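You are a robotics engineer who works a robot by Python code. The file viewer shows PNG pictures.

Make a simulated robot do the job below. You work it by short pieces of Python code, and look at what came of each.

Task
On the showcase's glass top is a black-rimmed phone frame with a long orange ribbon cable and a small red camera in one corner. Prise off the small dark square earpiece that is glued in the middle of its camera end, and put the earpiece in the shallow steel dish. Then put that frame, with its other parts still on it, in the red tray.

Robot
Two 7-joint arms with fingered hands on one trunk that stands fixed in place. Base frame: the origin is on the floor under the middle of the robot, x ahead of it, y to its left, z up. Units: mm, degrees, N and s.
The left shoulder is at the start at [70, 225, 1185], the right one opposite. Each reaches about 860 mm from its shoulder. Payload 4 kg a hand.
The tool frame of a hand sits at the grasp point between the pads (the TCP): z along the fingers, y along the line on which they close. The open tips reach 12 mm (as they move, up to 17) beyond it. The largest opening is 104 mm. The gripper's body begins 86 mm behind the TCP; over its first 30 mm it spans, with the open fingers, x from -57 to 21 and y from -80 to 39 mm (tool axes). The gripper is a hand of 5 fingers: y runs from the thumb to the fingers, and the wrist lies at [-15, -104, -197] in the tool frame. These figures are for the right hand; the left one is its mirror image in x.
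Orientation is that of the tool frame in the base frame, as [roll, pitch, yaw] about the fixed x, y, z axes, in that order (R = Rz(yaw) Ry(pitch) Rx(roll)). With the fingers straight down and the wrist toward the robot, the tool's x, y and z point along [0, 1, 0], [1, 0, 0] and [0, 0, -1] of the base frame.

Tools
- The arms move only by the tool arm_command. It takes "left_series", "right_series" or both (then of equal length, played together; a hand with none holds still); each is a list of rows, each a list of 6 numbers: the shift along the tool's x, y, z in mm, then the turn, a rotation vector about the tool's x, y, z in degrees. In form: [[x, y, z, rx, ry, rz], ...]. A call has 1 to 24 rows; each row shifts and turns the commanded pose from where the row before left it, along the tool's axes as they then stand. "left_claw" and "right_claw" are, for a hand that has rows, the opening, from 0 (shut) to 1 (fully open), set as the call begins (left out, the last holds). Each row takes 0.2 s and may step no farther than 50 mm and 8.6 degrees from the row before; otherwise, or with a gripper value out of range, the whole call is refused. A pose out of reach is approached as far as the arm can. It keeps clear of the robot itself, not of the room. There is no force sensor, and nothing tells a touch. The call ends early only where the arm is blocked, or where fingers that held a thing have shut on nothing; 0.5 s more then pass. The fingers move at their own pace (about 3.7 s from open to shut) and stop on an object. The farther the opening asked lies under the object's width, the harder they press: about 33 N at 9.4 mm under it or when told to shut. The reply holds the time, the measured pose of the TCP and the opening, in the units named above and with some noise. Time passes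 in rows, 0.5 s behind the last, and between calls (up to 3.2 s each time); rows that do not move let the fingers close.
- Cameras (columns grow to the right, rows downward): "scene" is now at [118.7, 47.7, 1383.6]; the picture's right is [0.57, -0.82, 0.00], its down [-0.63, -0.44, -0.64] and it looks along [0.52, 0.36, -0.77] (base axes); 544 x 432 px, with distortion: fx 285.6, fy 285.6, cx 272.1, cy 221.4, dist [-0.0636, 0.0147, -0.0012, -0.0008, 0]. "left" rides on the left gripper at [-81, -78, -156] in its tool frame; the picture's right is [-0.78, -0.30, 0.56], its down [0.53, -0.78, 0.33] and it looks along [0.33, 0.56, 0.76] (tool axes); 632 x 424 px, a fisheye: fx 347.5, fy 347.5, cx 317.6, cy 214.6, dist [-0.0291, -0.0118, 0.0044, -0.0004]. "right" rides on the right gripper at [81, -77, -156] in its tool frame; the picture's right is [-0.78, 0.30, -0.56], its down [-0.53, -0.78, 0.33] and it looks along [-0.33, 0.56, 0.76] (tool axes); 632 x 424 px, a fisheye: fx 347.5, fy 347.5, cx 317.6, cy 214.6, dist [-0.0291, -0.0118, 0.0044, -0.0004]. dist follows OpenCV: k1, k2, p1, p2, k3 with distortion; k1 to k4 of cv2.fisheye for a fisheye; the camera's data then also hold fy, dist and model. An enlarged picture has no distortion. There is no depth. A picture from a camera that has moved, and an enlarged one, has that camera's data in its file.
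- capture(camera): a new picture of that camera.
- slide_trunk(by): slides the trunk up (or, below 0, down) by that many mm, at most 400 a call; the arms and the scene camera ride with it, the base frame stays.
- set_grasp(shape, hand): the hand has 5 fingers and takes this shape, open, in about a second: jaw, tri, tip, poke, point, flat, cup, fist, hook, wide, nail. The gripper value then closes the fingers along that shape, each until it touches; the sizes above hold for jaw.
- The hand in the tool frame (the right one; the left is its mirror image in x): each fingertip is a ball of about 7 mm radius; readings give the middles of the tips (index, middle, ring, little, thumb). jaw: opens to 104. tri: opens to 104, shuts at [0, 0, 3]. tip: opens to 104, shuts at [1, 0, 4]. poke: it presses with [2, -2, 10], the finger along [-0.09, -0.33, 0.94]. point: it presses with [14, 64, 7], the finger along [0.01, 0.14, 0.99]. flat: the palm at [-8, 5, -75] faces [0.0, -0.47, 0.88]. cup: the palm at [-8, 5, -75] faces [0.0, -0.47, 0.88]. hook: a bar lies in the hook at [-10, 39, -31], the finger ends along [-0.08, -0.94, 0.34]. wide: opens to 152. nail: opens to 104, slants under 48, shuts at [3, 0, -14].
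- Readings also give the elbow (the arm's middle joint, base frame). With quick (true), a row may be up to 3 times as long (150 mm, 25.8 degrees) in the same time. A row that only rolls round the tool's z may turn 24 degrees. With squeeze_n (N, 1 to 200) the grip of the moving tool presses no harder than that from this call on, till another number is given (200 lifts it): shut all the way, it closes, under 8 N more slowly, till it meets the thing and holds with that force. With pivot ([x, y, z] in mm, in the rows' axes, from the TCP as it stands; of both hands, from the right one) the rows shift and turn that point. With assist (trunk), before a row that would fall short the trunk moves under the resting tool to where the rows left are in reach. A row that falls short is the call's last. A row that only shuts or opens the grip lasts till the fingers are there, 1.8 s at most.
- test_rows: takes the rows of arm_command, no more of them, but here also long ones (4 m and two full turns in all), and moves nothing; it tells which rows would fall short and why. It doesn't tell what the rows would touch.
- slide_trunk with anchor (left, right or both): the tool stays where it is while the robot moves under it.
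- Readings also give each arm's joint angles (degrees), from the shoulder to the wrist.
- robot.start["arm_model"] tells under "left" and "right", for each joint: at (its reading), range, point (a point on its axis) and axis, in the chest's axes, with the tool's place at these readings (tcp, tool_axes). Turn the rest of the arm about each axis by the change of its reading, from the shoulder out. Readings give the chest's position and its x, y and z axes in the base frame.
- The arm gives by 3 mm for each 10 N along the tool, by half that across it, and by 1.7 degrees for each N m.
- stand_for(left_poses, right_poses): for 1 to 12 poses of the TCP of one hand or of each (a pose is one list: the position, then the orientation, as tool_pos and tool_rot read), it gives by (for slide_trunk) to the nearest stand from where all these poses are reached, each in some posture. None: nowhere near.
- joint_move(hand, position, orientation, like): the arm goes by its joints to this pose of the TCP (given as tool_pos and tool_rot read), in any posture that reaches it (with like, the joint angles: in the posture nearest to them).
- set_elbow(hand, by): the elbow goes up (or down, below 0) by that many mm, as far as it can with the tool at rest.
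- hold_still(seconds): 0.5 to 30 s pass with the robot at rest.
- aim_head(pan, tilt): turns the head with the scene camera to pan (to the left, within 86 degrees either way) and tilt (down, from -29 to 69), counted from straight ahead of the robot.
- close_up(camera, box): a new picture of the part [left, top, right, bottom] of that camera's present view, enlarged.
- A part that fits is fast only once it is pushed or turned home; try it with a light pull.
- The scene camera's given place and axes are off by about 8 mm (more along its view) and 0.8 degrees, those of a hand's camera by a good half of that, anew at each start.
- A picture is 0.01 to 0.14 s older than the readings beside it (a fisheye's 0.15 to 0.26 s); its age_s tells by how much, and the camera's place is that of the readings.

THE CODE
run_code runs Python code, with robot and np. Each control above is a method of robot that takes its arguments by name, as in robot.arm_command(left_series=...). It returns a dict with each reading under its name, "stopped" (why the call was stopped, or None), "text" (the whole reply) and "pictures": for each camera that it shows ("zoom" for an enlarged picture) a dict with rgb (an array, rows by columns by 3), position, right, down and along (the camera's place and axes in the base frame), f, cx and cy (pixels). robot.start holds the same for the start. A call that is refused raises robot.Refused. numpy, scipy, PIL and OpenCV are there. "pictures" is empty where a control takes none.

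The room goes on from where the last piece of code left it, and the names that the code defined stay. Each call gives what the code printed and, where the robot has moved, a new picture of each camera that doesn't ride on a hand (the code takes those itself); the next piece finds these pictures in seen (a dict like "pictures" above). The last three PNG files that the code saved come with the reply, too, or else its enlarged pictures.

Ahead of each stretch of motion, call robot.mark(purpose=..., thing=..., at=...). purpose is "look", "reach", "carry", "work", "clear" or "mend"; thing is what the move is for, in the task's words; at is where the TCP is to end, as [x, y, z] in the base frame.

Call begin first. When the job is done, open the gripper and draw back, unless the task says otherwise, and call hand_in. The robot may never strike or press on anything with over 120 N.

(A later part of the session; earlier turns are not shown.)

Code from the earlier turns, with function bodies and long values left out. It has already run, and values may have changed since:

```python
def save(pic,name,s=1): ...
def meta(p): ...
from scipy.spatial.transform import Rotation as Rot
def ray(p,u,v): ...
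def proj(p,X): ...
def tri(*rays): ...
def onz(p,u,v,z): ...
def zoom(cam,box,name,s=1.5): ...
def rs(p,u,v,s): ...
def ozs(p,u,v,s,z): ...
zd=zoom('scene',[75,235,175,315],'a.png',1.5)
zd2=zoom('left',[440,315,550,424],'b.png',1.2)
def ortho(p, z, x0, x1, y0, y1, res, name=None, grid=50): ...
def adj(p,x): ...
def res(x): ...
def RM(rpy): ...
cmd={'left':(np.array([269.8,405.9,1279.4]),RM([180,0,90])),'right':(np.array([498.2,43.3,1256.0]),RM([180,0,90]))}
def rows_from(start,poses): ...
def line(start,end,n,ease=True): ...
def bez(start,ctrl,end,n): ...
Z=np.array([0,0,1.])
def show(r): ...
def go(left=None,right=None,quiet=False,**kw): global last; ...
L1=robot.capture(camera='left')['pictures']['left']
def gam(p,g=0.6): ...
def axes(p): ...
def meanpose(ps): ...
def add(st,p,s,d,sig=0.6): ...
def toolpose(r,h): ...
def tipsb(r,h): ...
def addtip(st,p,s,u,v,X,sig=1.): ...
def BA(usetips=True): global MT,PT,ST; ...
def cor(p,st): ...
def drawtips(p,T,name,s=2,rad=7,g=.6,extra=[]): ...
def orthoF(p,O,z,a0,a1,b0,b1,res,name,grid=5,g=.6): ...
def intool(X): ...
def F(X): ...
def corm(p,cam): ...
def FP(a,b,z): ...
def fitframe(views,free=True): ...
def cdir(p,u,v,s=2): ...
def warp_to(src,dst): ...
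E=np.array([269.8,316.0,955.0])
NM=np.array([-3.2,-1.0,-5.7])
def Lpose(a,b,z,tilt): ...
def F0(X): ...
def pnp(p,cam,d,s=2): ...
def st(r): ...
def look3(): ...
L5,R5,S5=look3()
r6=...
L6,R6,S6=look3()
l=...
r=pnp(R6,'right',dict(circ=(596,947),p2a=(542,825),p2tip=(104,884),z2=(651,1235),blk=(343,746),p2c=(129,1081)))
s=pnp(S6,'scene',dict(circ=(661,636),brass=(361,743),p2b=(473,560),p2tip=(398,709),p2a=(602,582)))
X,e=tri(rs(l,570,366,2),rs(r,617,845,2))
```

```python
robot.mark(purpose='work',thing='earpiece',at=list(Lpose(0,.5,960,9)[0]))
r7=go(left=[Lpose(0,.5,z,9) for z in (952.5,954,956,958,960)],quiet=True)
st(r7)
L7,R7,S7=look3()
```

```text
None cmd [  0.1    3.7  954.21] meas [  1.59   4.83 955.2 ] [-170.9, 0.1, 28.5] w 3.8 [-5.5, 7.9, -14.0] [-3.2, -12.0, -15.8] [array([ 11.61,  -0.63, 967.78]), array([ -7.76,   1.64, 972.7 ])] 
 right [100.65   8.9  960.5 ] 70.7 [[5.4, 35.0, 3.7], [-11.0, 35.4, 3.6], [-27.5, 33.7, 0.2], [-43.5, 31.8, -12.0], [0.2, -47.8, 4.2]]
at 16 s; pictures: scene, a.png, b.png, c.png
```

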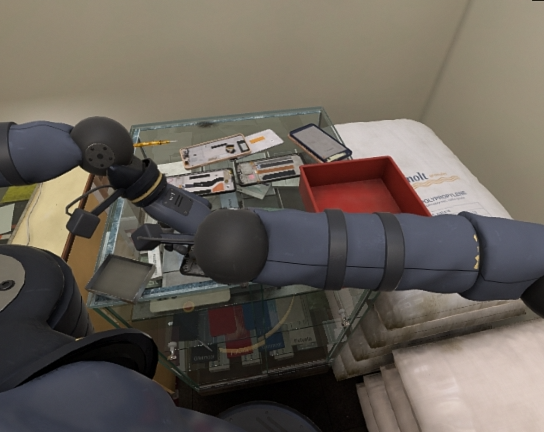

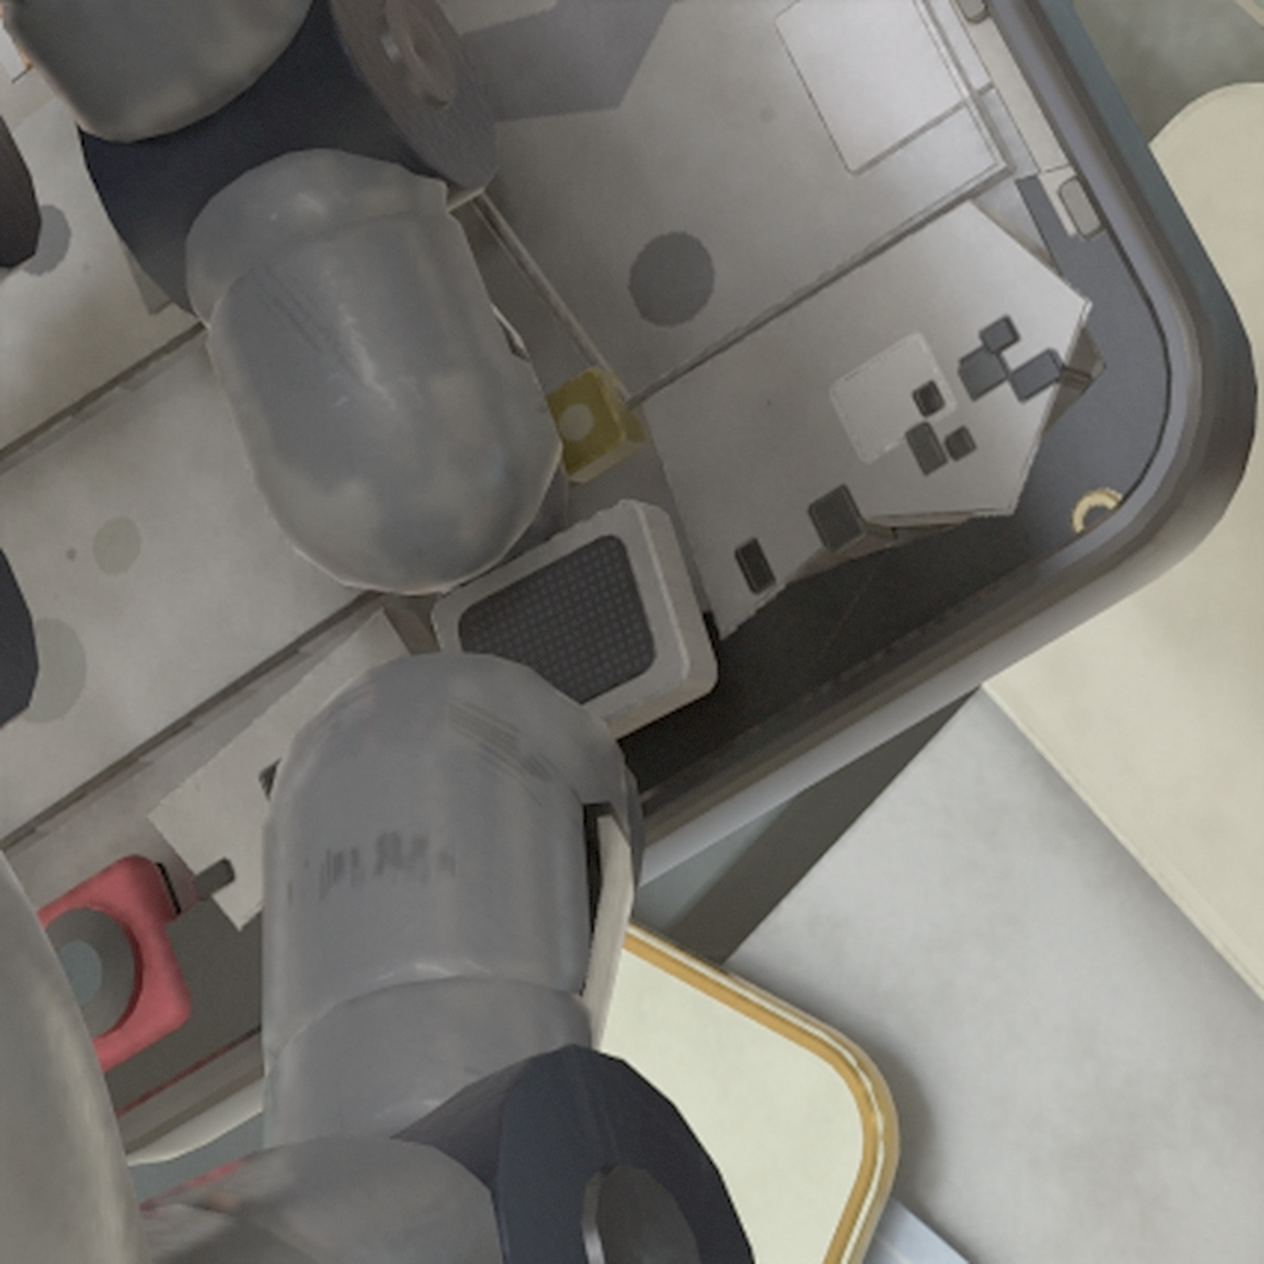

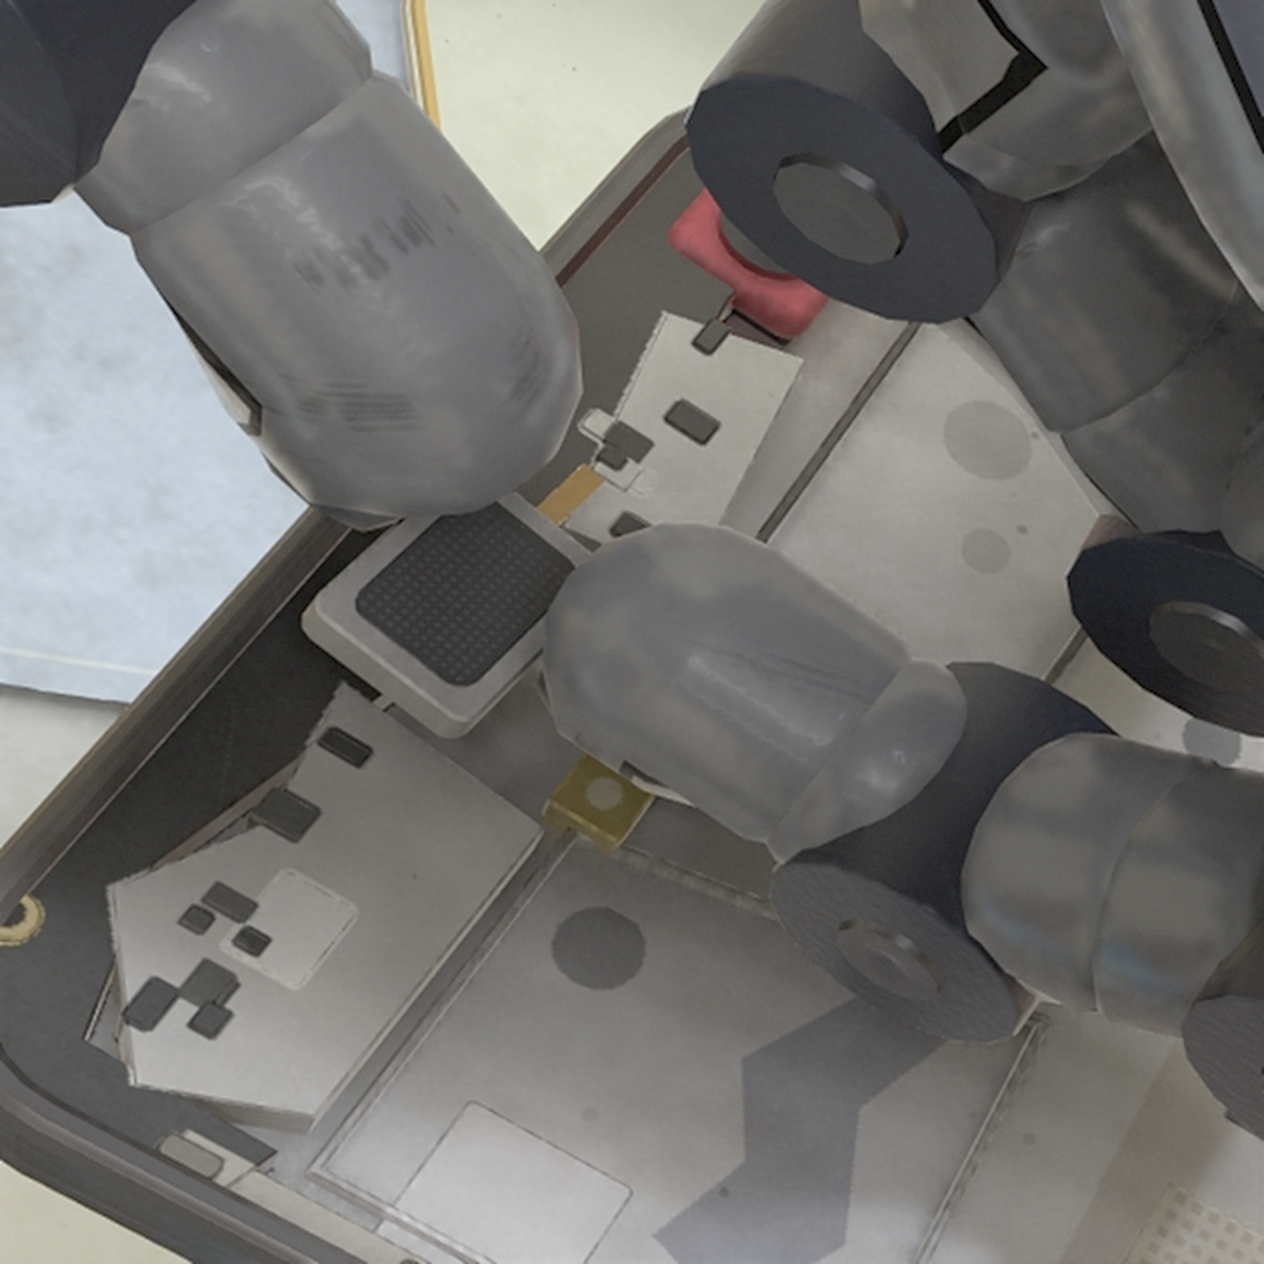

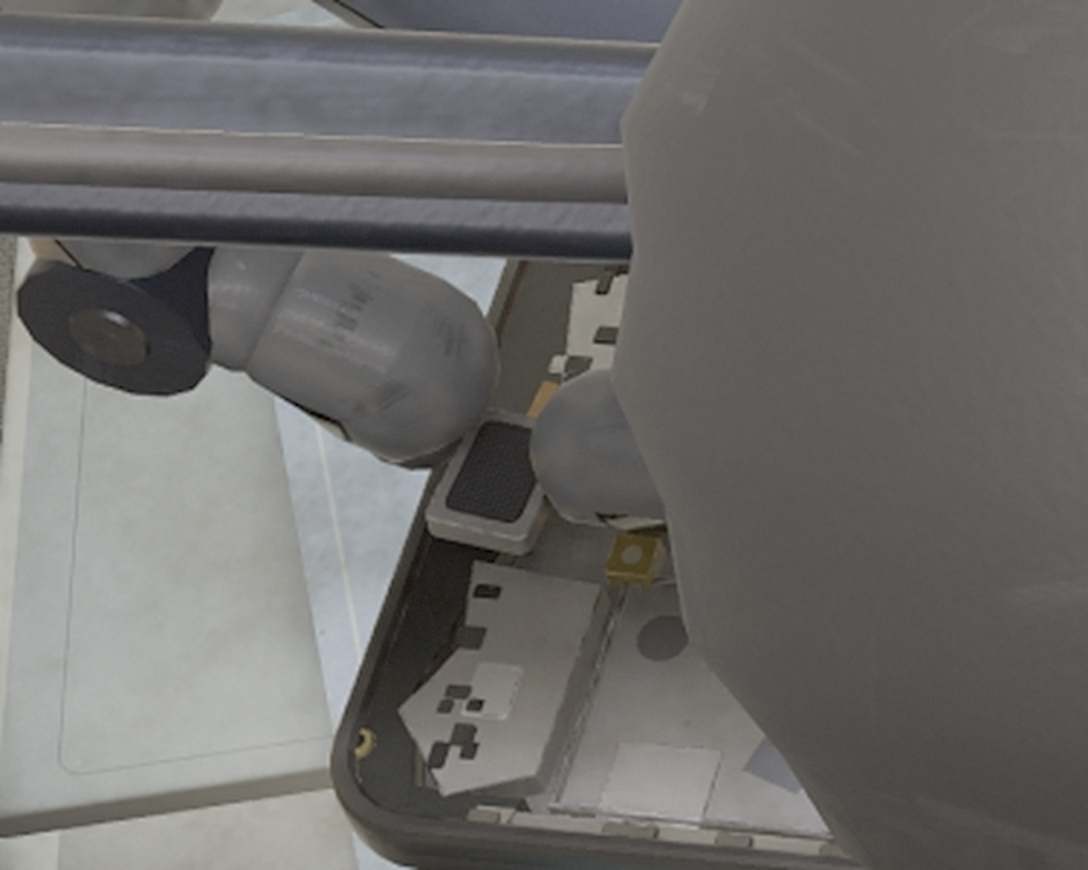

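```python
a_,b_,c_=cor(zd2,'L0'),cor(zd,'S0'),cor(L1,'L1')
D=[]
for n,a,b in [('A',(287,106),(643,235)),('B',(523,300),(469,528)),('D',(96,310),(287,153))]:
    X,e=tri(rs(a_,*a,1.2),rs(b_,*b,1.5)); print(n,X,e); D.append(X)
zr_=np.mean([d[2] for d in D]); C_=ozs(a_,301,523,1.2,zr_); print(C_)
DC=(D[0]+D[1]+D[2]+C_)/4; print('centre',DC,np.linalg.norm(D[0]-D[1]),np.linalg.norm(D[0]-D[2]),np.degrees(np.arctan2(*(D[0]-D[1])[[1,0]])))
for X,(u,v) in [(D[0],(665,265)),(D[1],(496,557))]:
    print('bottom',tri((X,Z),rs(b_,u,v,1.5)))
print('inner floor',tri((D[2],Z),rs(b_,309,185,1.5)))
print('glass corner',ozs(a_,411,566,1.2,949),ozs(a_,535,0,1.2,949),ozs(a_,0,350,1.2,949))
# knuckles
lw=zoom('left',[215,140,385,370],'a.png',2); rw=zoom('right',[90,100,330,290],'b.png',2); save(gam(lw),'a.png',2); save(gam(rw),'b.png',2)
```

```text
A [220.1  350.61 962.57] [0.02, 0.02]
B [156.32 326.08 962.46] [0.1, 0.1]
D [188.82 433.06 961.46] [0.35, 0.35]
[124.92 408.39 962.16]
centre [172.54 379.54 962.16] 68.32974184530043 88.19327871614925 21.03369495797306
bottom (array([220.38, 350.53, 949.28]), [0.29, 0.29])
bottom (array([156.31, 326.09, 948.45]), [0.01, 0.01])
inner floor (array([188.7 , 433.08, 948.93]), [0.13, 0.13])
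glass corner [107.66 389.73 949.  ] [221.72 275.59 949.  ] [187.38 471.26 949.  ]
at 16 s; pictures: a.png, b.png
```

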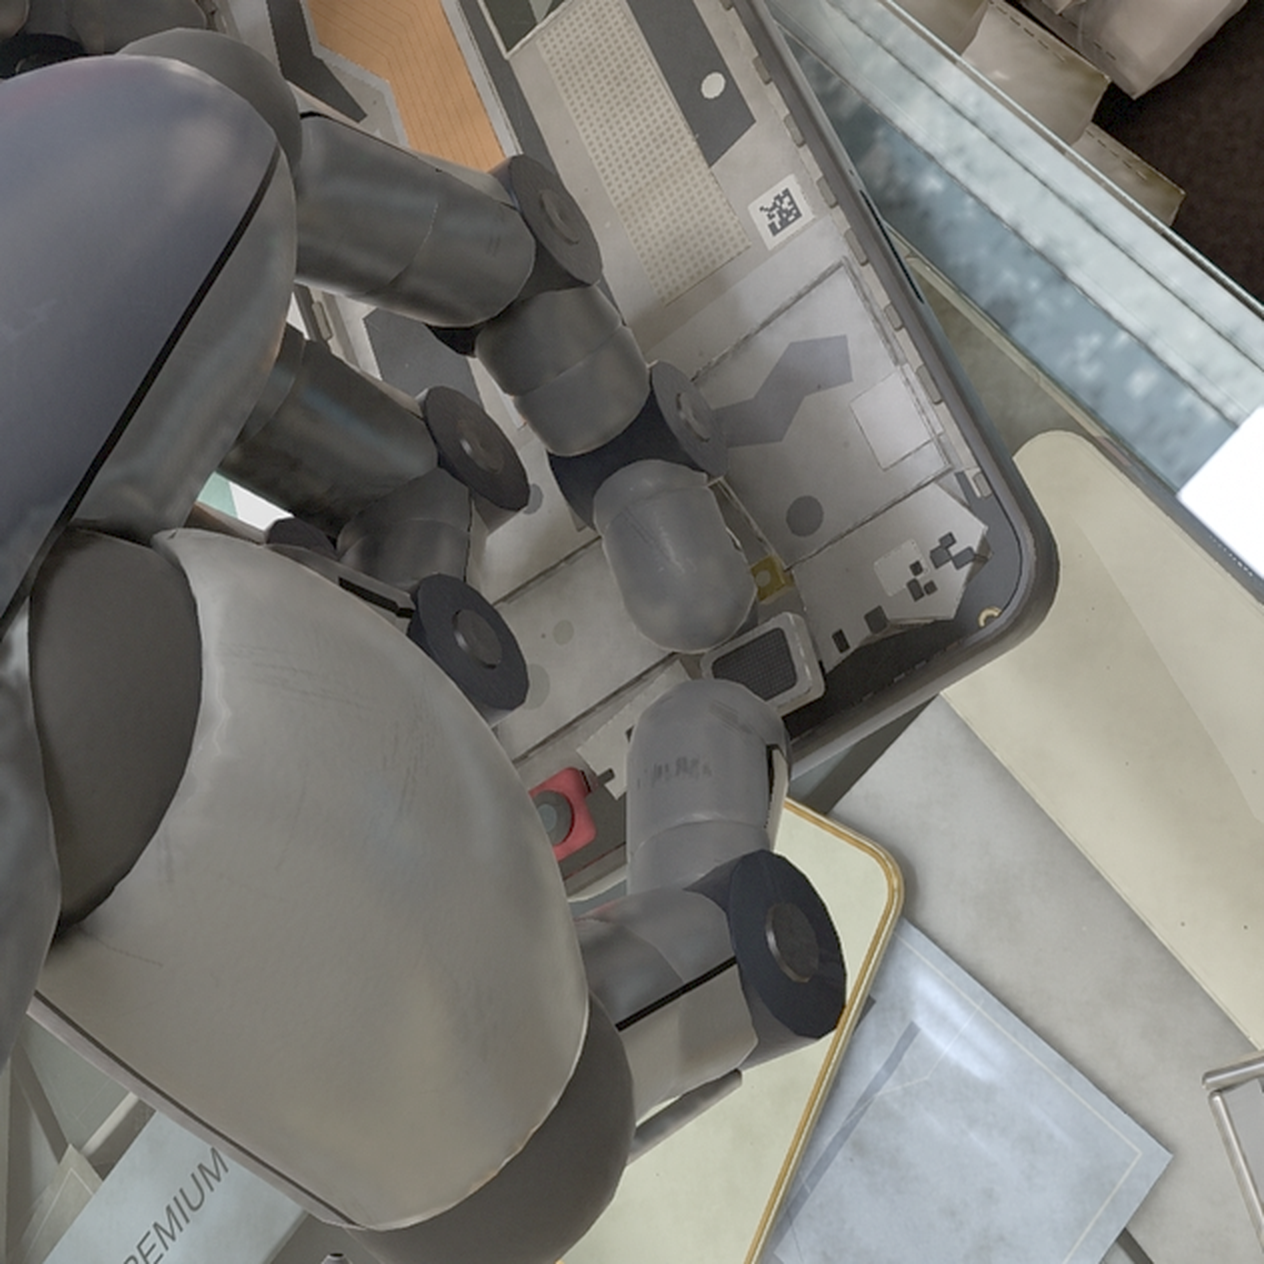

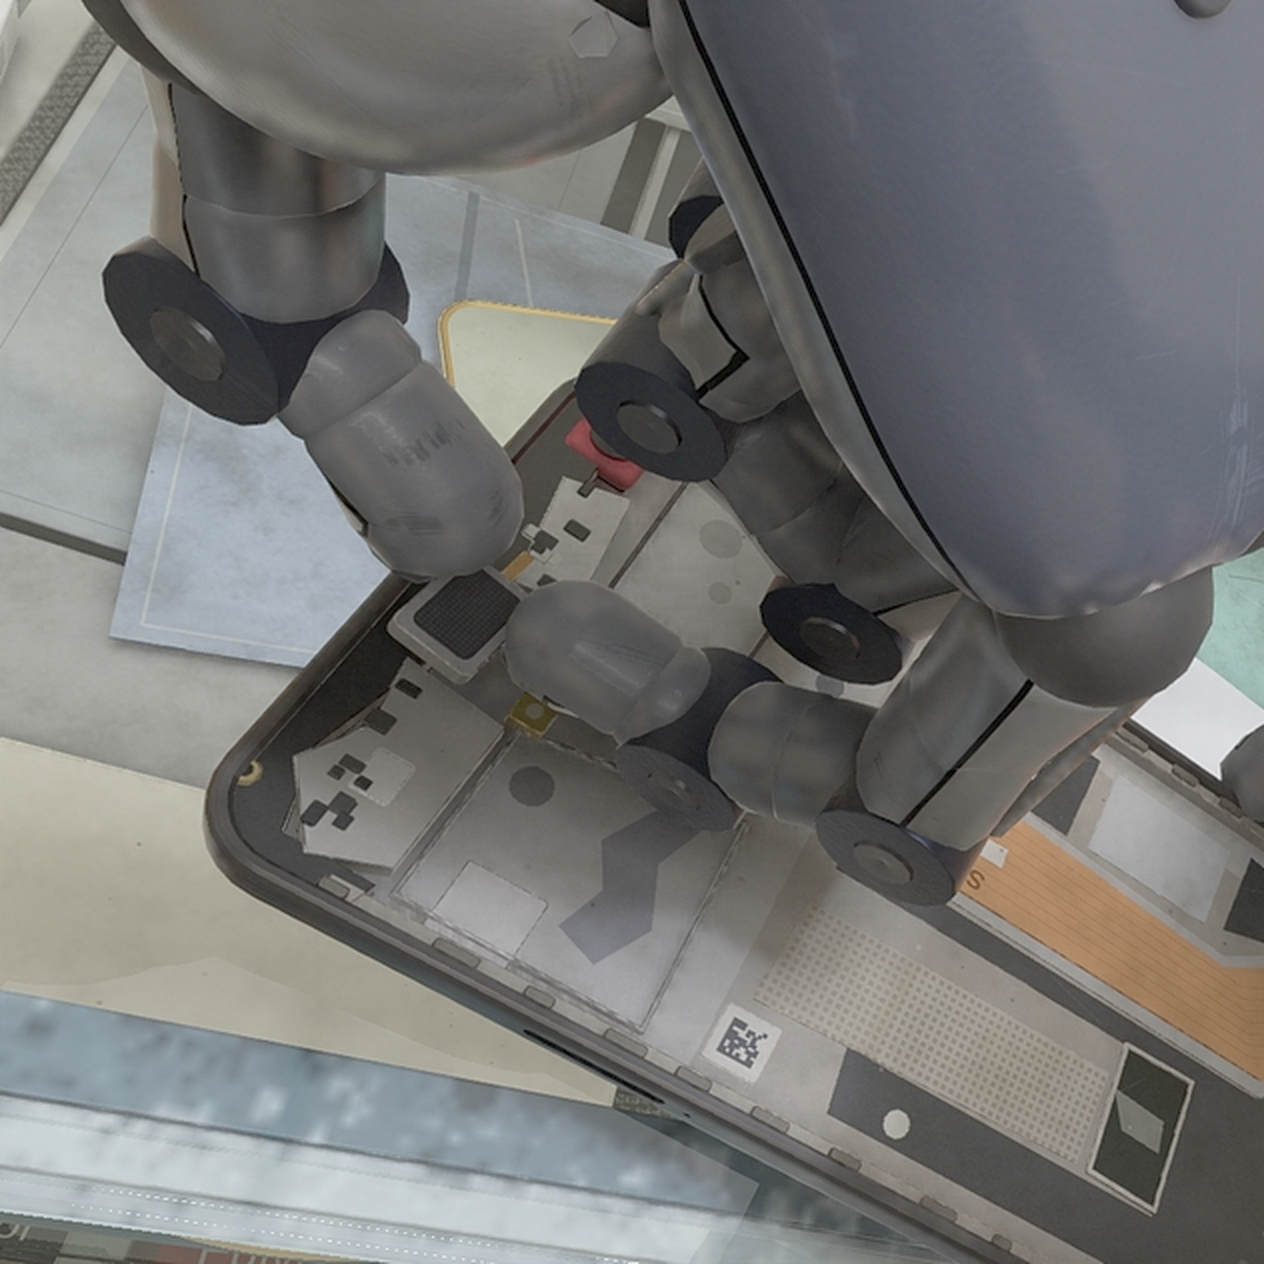

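```python
l=pnp(lw,'left',dict(circ=(804,515),gold=(765,578),brass=(990,619),dot2=(712,86),qr3=(783,211),blk=(841,641),p2tip=(952,619)))
r=pnp(rw,'right',dict(circ=(532,786),gold=(535,711),brass=(248,773),dot2=(896,1124),qr3=(742,1042),blk=(408,686),p2tip=(293,756)))
K={}
for n,a,b in [('thumbIP',(797,942),(183,348)),('DIP',(692,416),(675,790)),('PIP',(560,215),(884,861)),('midPIP',(483,445),(829,638)),('mesh in',(783,628),(467,657)),('mesh out',(799,675),(414,616))]:
    X,e=tri(rs(l,*a,2),rs(r,*b,2)); K[n]=X; print(n,F(X),e)
nm=cmd['left'][0]+cmd['left'][1].apply(NM); print('nm',F(nm))
KT={n:cmd['left'][1].inv().apply(X-nm) for n,X in K.items()}
for t in (9,4,0,-4,-8):
    R=RM([180,0,90])*Rot.from_rotvec([np.radians(t),0,0]); print(t,{n:R.apply(v).round(1).tolist() for n,v in KT.items()})
```

```text
left [-0.27  2.22 -0.74  0.15  0.03 -0.11] rms 1.103873202305304
right [-0.95  0.48  2.11  0.06  0.05 -0.15] rms 0.8402560751463395
thumbIP [-31.07  -3.39 977.85] [0.02, 0.02]
DIP [ 24.45  -8.32 963.28] [0.14, 0.14]
PIP [ 44.04 -11.03 979.56] [0.25, 0.25]
midPIP [ 28.23   8.45 977.76] [0.26, 0.26]
mesh in [  0.33  -5.96 959.33] [0.32, 0.32]
mesh out [ -5.58  -6.41 961.77] [0.42, 0.42]
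nm [  0.    0.5 960. ]
9 {'thumbIP': [-31.1, -3.9, 17.9], 'DIP': [24.5, -8.8, 3.3], 'PIP': [44.0, -11.5, 19.6], 'midPIP': [28.2, 7.9, 17.8], 'mesh in': [0.3, -6.5, -0.7], 'mesh out': [-5.6, -6.9, 1.8]}
4 {'thumbIP': [-32.5, -3.9, 15.1], 'DIP': [24.1, -8.8, 5.4], 'PIP': [42.2, -11.5, 23.3], 'midPIP': [26.6, 7.9, 20.2], 'mesh in': [0.4, -6.5, -0.6], 'mesh out': [-5.7, -6.9, 1.3]}
0 {'thumbIP': [-33.5, -3.9, 12.8], 'DIP': [23.6, -8.8, 7.1], 'PIP': [40.4, -11.5, 26.2], 'midPIP': [25.1, 7.9, 22.0], 'mesh in': [0.4, -6.5, -0.6], 'mesh out': [-5.8, -6.9, 0.9]}
-4 {'thumbIP': [-34.3, -3.9, 10.4], 'DIP': [23.1, -8.8, 8.7], 'PIP': [38.5, -11.5, 29.0], 'midPIP': [23.5, 7.9, 23.7], 'mesh in': [0.5, -6.5, -0.6], 'mesh out': [-5.8, -6.9, 0.5]}
-8 {'thumbIP': [-34.9, -3.9, 8.0], 'DIP': [22.4, -8.8, 10.3], 'PIP': [36.4, -11.5, 31.6], 'midPIP': [21.8, 7.9, 25.2], 'mesh in': [0.5, -6.5, -0.5], 'mesh out': [-5.8, -6.9, 0.1]}
at 16 s; pictures: none, as the robot has not moved
```

```python
def Dpose(z,da=0,db=0,tilt=4,yw=21):
    R=RM([180,0,yw])*Rot.from_rotvec([np.radians(tilt),0,0]); b=np.array([np.cos(np.radians(21)),np.sin(np.radians(21)),0]); a=np.array([b[1],-b[0],0])
    return (np.array([DC[0],DC[1],z])+a*da+b*db-R.apply(NM),R)
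tg=Dpose(957,0,2)
lp=bez(cmd['left'],[cmd['left'][0]+Z*35,tg[0]+Z*50,tg[0]+Z*35],tg,15)
print(np.array([p for p,_ in lp]))
t=robot.test_rows(left_series=rows_from(cmd['left'],lp))['text']; print(t)
if t.startswith('every row'):
    robot.mark(purpose='carry',thing='earpiece',at=list(Dpose(954,0,2)[0]))
    r8=go(left=lp); st(r8)
    L8=zoom('left',[215,140,465,400],'a.png',2); save(gam(L8),'a.png',2)
    R8=zoom('right',[0,100,130,290],'b.png',2); save(gam(R8),'b.png',2)
    S8=zoom('scene',[75,235,175,315],'c.png',2); save(gam(S8),'c.png',2)
```

```text
[[272.43 318.12 958.95]
 [269.45 320.09 965.06]
 [263.84 323.8  971.09]
 [256.16 328.88 976.4 ]
 [246.99 334.95 980.86]
 [236.76 341.71 984.4 ]
 [225.89 348.91 986.93]
 [214.72 356.29 988.29]
 [203.64 363.62 988.19]
 [193.18 370.54 986.02]
 [184.41 376.34 980.67]
 [179.42 379.65 972.02]
 [177.89 380.65 963.18]
 [177.63 380.83 956.07]
 [177.61 380.84 951.24]]
every row is in reach
left fingertips at the last pose, as now bent (base frame): [[175.0, 371.0, 965.0], [187.0, 381.0, 1011.0], [201.0, 389.0, 1017.0], [212.0, 393.0, 1023.0], [171.0, 389.0, 968.0]]
time_s: 18.4
left_tool_pos: [236.5, 343.6, 985.0]
left_tool_rot: [-172.8, 0.0, 25.9]
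left_gripper_width: 0.0
left_shape: nail
left_fingertips: [[-4.9, 3.1, -13.7], [7.9, -3.0, -55.6], [25.7, -6.2, -62.6], [37.3, -6.0, -68.7], [-3.1, -7.9, -16.6]]
left_joint angles: [77.0, 121.0, -79.4, 142.7, 115.5, -63.1, -48.3]
left_elbow: [-78.2, 517.3, 1225.1]
right_tool_pos: [325.8, 232.0, 960.6]
right_tool_rot: [178.0, 0.0, 120.1]
right_gripper_width: 70.3
right_shape: jaw
right_fingertips: [[5.4, 35.0, 3.7], [-11.0, 35.4, 3.6], [-27.5, 33.7, 0.2], [-43.5, 31.8, -12.0], [0.2, -47.8, 4.2]]
right_joint angles: [86.1, -16.3, -93.4, 104.9, -133.3, 89.8, -88.2]
right_elbow: [380.3, -110.9, 1162.7]
left joints allow a turn about the tool's z of: [160.0, 0.0]
trunk travel left (down, up): [-680.0, 260.0]
chest position: [0.3, 0.5, 1184.0]
chest axes: [[1.0, 0.0, 0.0], [0.0, 1.0, -0.0003], [0.0, 0.0003, 1.0]]
head pan, tilt: [34.7, 50.3]
stopped in row 7 (left hand): the held thing left the tool; the commanded pose is now the measured one
stopped in row 7 (left hand): the held thing left the tool; the commanded pose is now the measured one cmd [-100.89  -50.26  951.24] meas [-40.12 -16.17 985.  ] [-172.8, 0.0, 25.9] w 0.0 [-4.9, 3.1, -13.7] [-3.1, -7.9, -16.6] [array([-35.54, -21.27, 998.2 ]), array([ -46.  ,  -19.01, 1002.46])] 
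 right [100.53   9.31 960.6 ] 70.3 [[5.4, 35.0, 3.7], [-11.0, 35.4, 3.6], [-27.5, 33.7, 0.2], [-43.5, 31.8, -12.0], [0.2, -47.8, 4.2]]
at 18 s; pictures: scene, a.png, b.png, c.png
```

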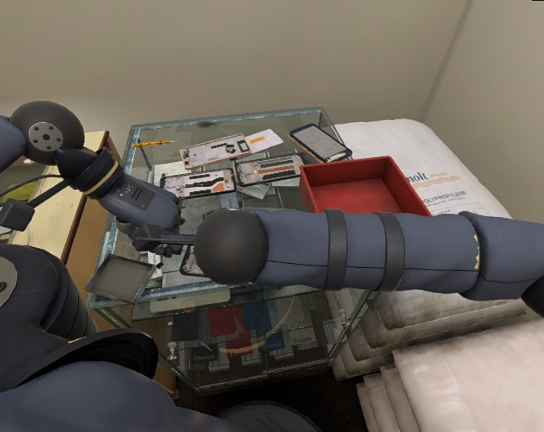

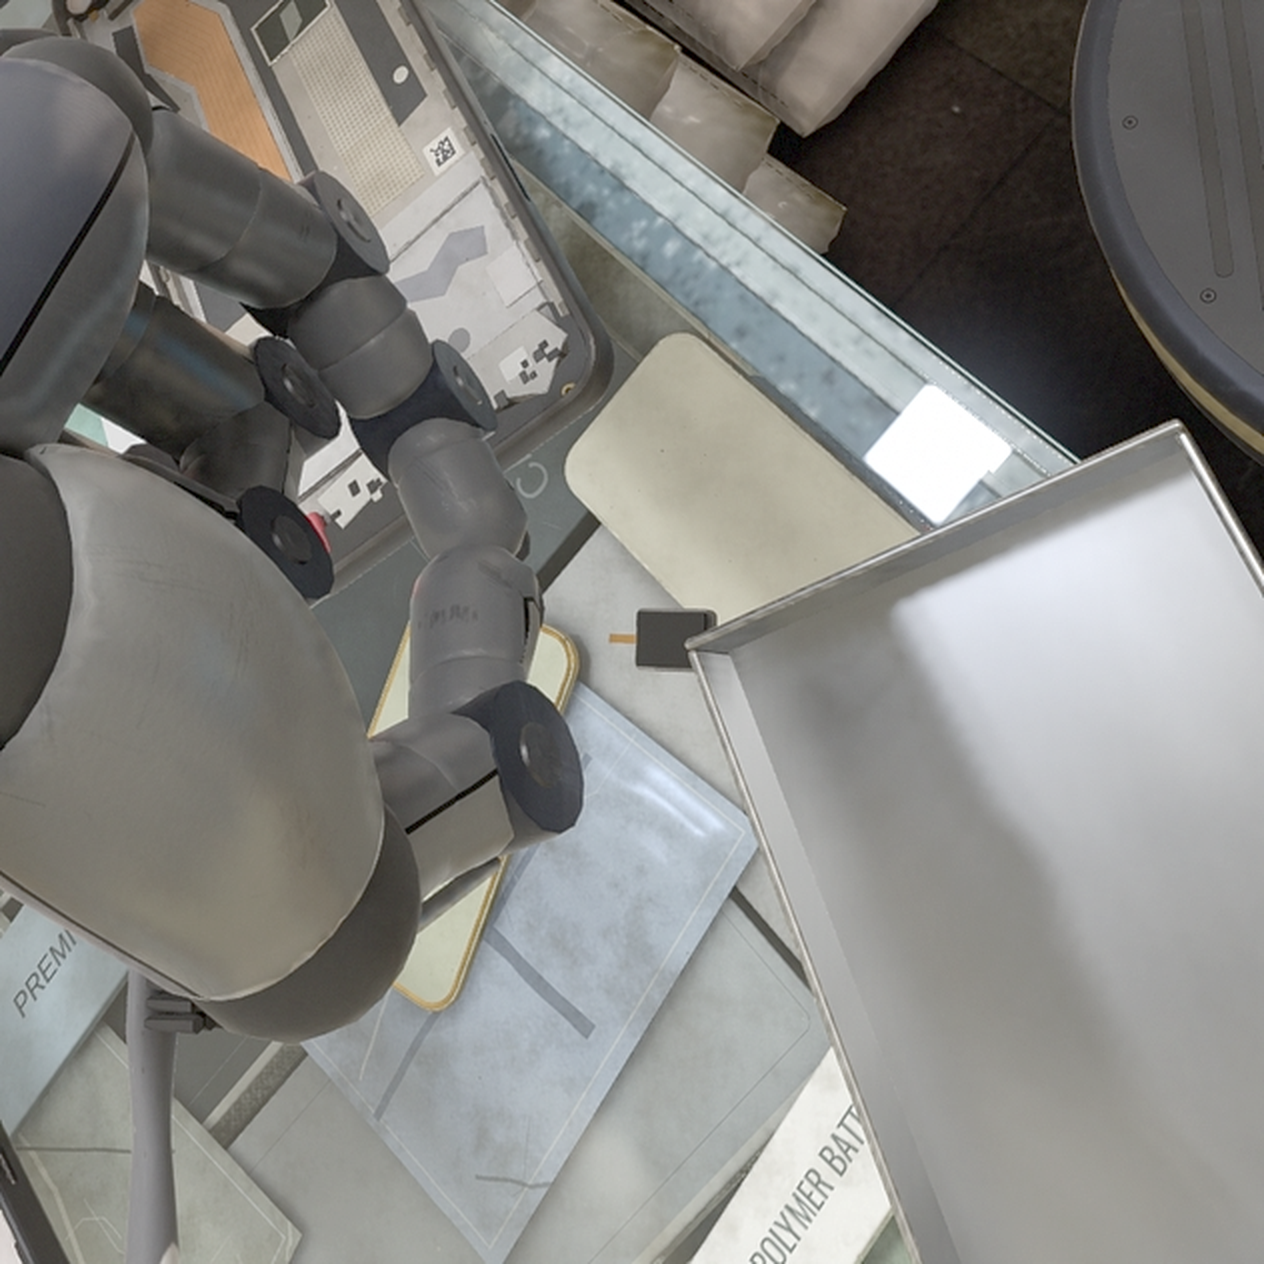

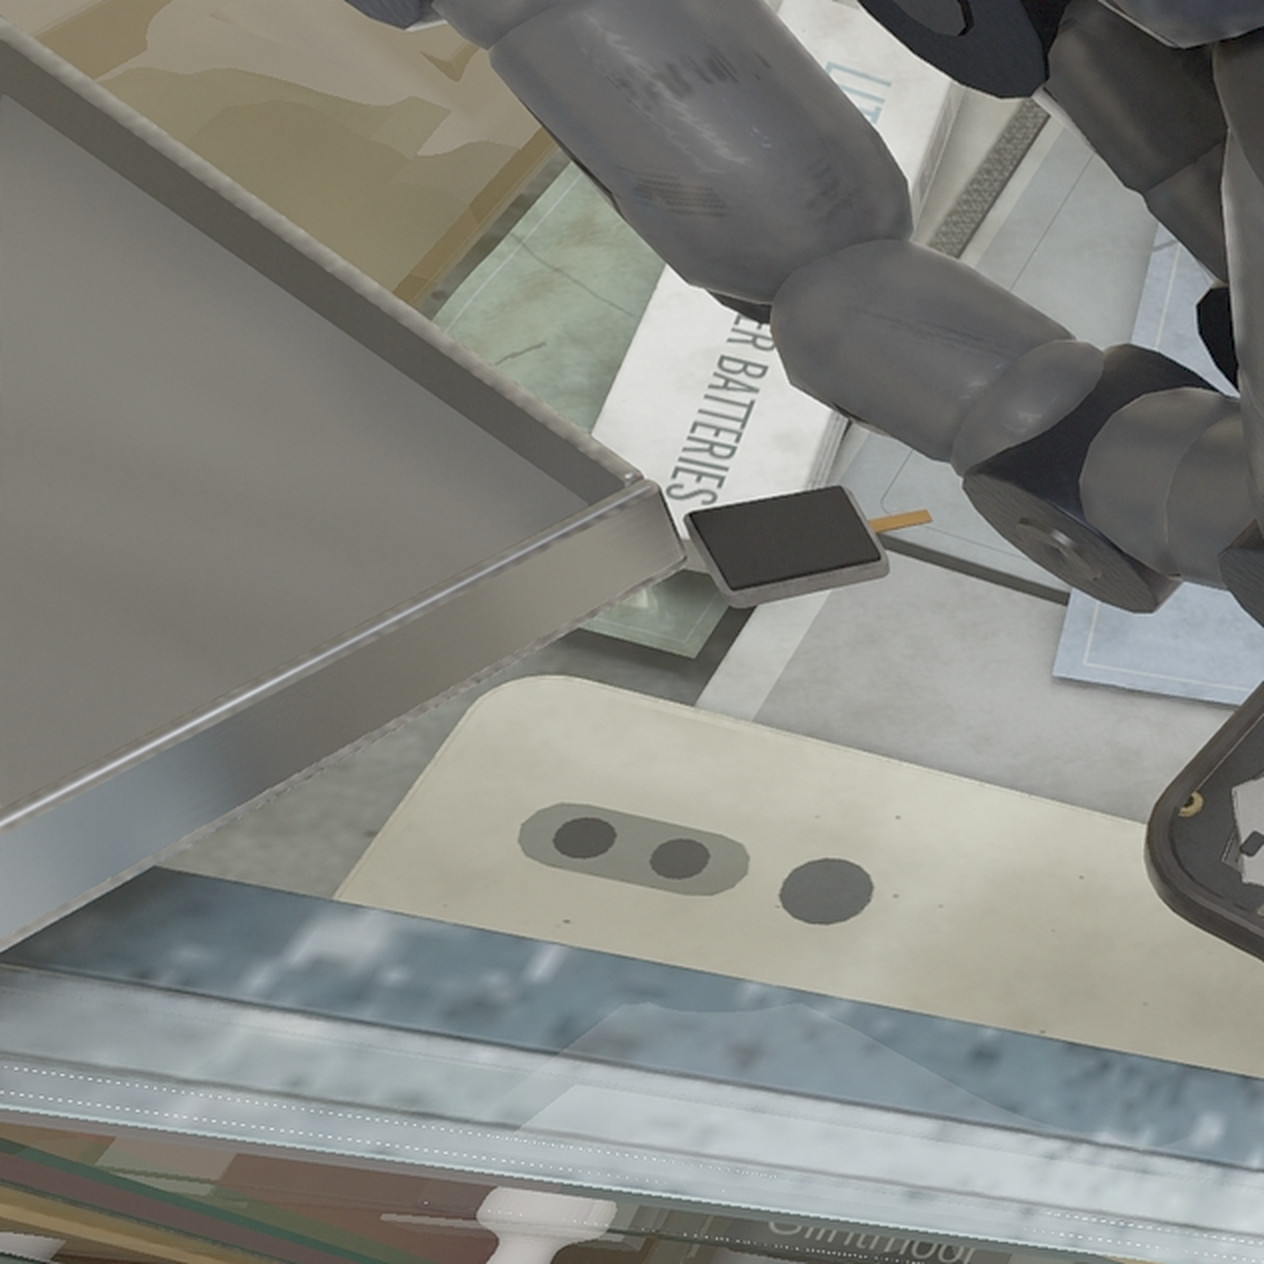

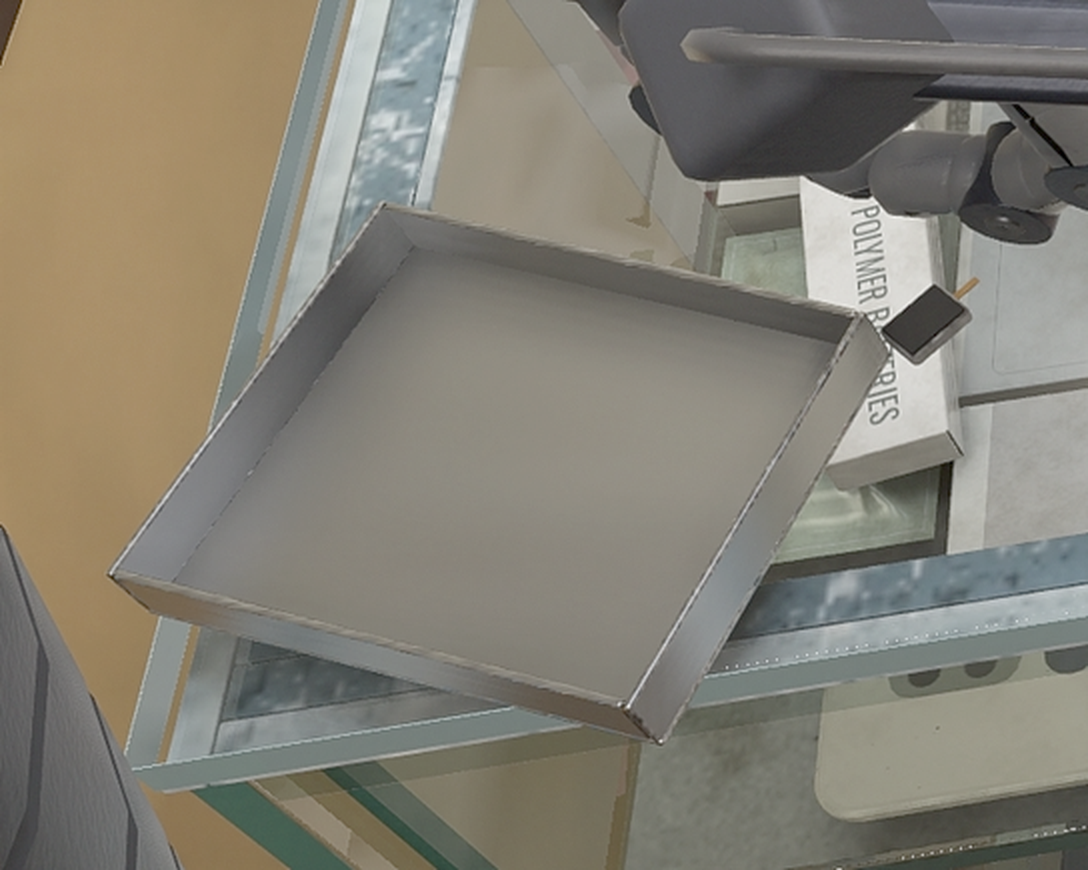

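```python
cmd['left']=toolpose(r8,'left')
l=pnp(L8,'left',dict(dot2=(400,75),qr3=(442,151),brass=(567,389)))
r=pnp(R8,'right',dict(brass=(1190,804)))
s=corm(S8,'scene')
P=[]
for n,a,b,c in [('tail end near',(636,609),(881,560),(967,308)),('tail end far',(636,666),(840,485),(933,284)),('dish end near',(705,611),(732,591),(913,356)),('dish end far',None,(687,514),(882,331)),('tail tip',(609,638),(931,516),(977,281)),('dish A',(688,645),(642,478),(858,314))]:
    rr=[rs(r,*b,2),rs(s,*c,2)]+([rs(l,*a,2)] if a else [])
    X,e=tri(*rr); print(n,X,e); P.append(X)
P=np.array(P); G=P[:4].mean(0); d=(P[0]+P[1]-P[2]-P[3])/2; print(G,d,np.degrees(np.arctan2(d[1],d[0])))
ortho(gam(r),G[2],190,280,290,400,.1,'a.png',10); ortho(gam(l),G[2],190,280,290,400,.1,'b.png',10)
```

```text
left [-2.45  2.89  1.36  0.03  0.03 -0.09] rms 0.7878124589644988
right [-0.42  0.73  0.13  0.02  0.01  0.01] rms 0.029865256965800523
tail end near [233.71 345.68 950.63] [0.24, 0.21, 0.25]
tail end far [233.91 354.04 950.51] [0.12, 0.33, 0.24]
dish end near [222.73 346.33 950.16] [0.2, 0.35, 0.25]
dish end far [223.36 356.47 946.83] [0.17, 0.17]
tail tip [239.12 349.74 948.82] [0.18, 0.49, 0.33]
dish A [220.59 351.86 961.47] [0.43, 0.54, 0.2]
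[228.43 350.63 949.53] [10.77 -1.54  2.08] -8.167126753156271
at 18 s; pictures: a.png, b.png
```

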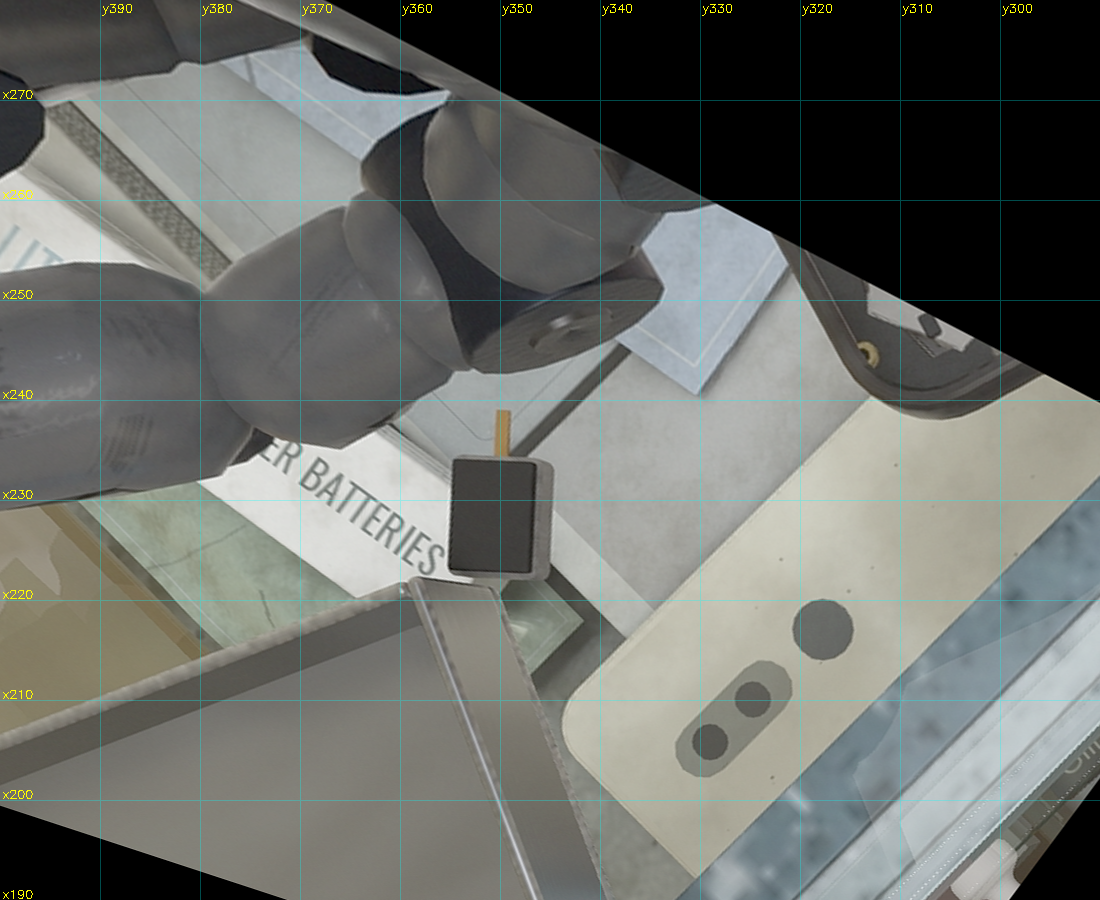

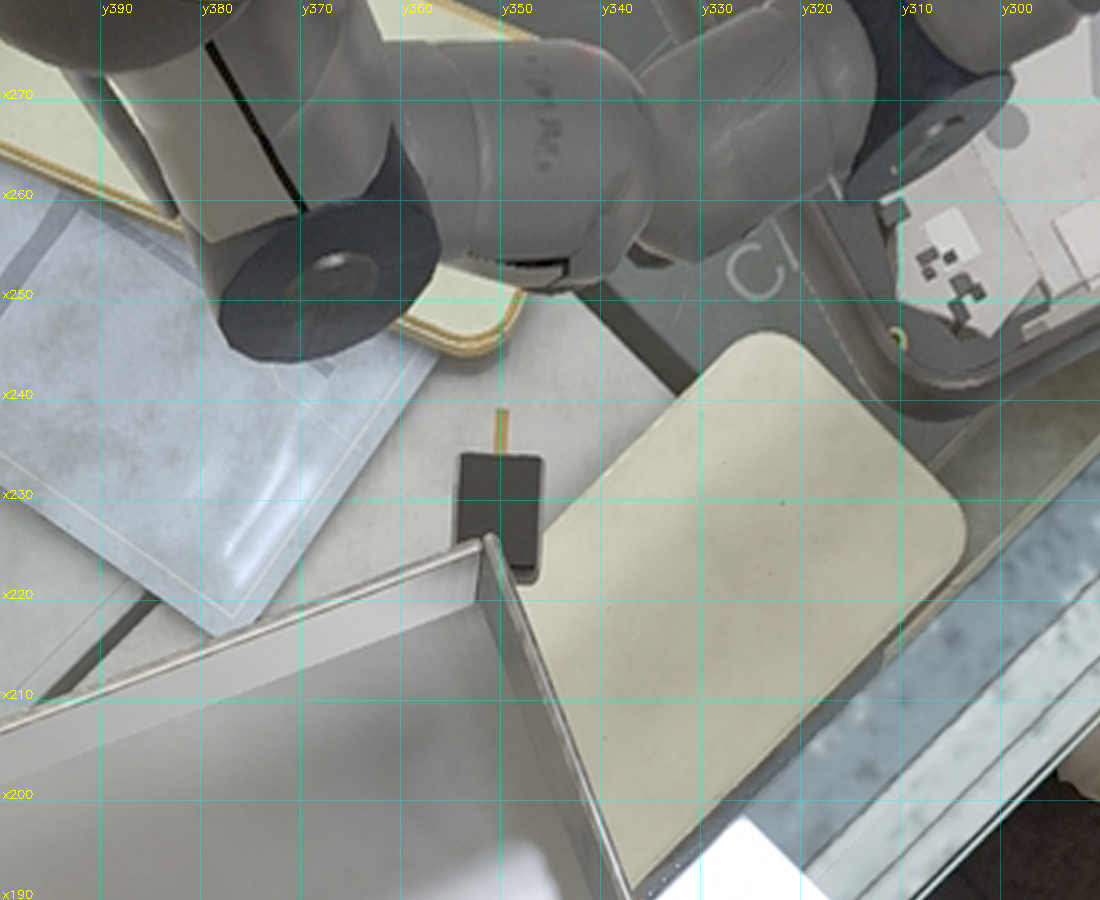

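```python
def Gpose(x,y,z,tilt=0,yw=-1):
    R=RM([180,0,yw])*Rot.from_rotvec([np.radians(tilt),0,0]); return (np.array([x,y,z],float)-R.apply(NM),R)
tg=Gpose(229,350.1,954)
lp=bez(cmd['left'],[tg[0]+Z*25],tg,8)
t=robot.test_rows(left_series=rows_from(cmd['left'],lp+[Gpose(229,350,945)]))['text']; print(t)
def st(r): print(r['stopped'],'cmd',cmd['left'][0],'meas',r['left_tool_pos'],r['left_tool_rot'],'w',r['left_gripper_width'],r['left_fingertips'][0],r['left_fingertips'][4],tipsb(r,'left')[[0,4]].tolist())
def look3():
    l=zoom('left',[275,215,380,320],'a.png',2); save(gam(l),'a.png',2)
    r=zoom('right',[30,140,140,250],'b.png',2); save(gam(r),'b.png',2)
    s=zoom('scene',[135,240,190,284],'c.png',2); save(gam(s),'c.png',2)
    return l,r,s
if t.startswith('every row'):
    robot.mark(purpose='mend',thing='earpiece',at=list(Gpose(228.5,350.1,947)[0]))
    r9=go(left=lp,left_claw=0.145,quiet=True); st(r9)
    L9,R9,S9=look3()
```

```text
every row is in reach
left fingertips at the last pose, as now bent (base frame): [[226.0, 345.0, 953.0], [239.0, 351.0, 995.0], [256.0, 354.0, 1002.0], [268.0, 353.0, 1008.0], [228.0, 356.0, 955.0]]
None cmd [232.18 349.04 948.3 ] meas [232.2, 348.2, 947.1] [-179.7, -0.1, -1.2] w 15.7 [-3.2, 15.1, -12.5] [-2.0, -14.9, -14.7] [[228.6614362482333, 333.1055530653938, 959.5151616305645], [230.48508106531125, 363.0620011210037, 961.8743011925009]]
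at 21 s; pictures: scene, a.png, b.png, c.png
```

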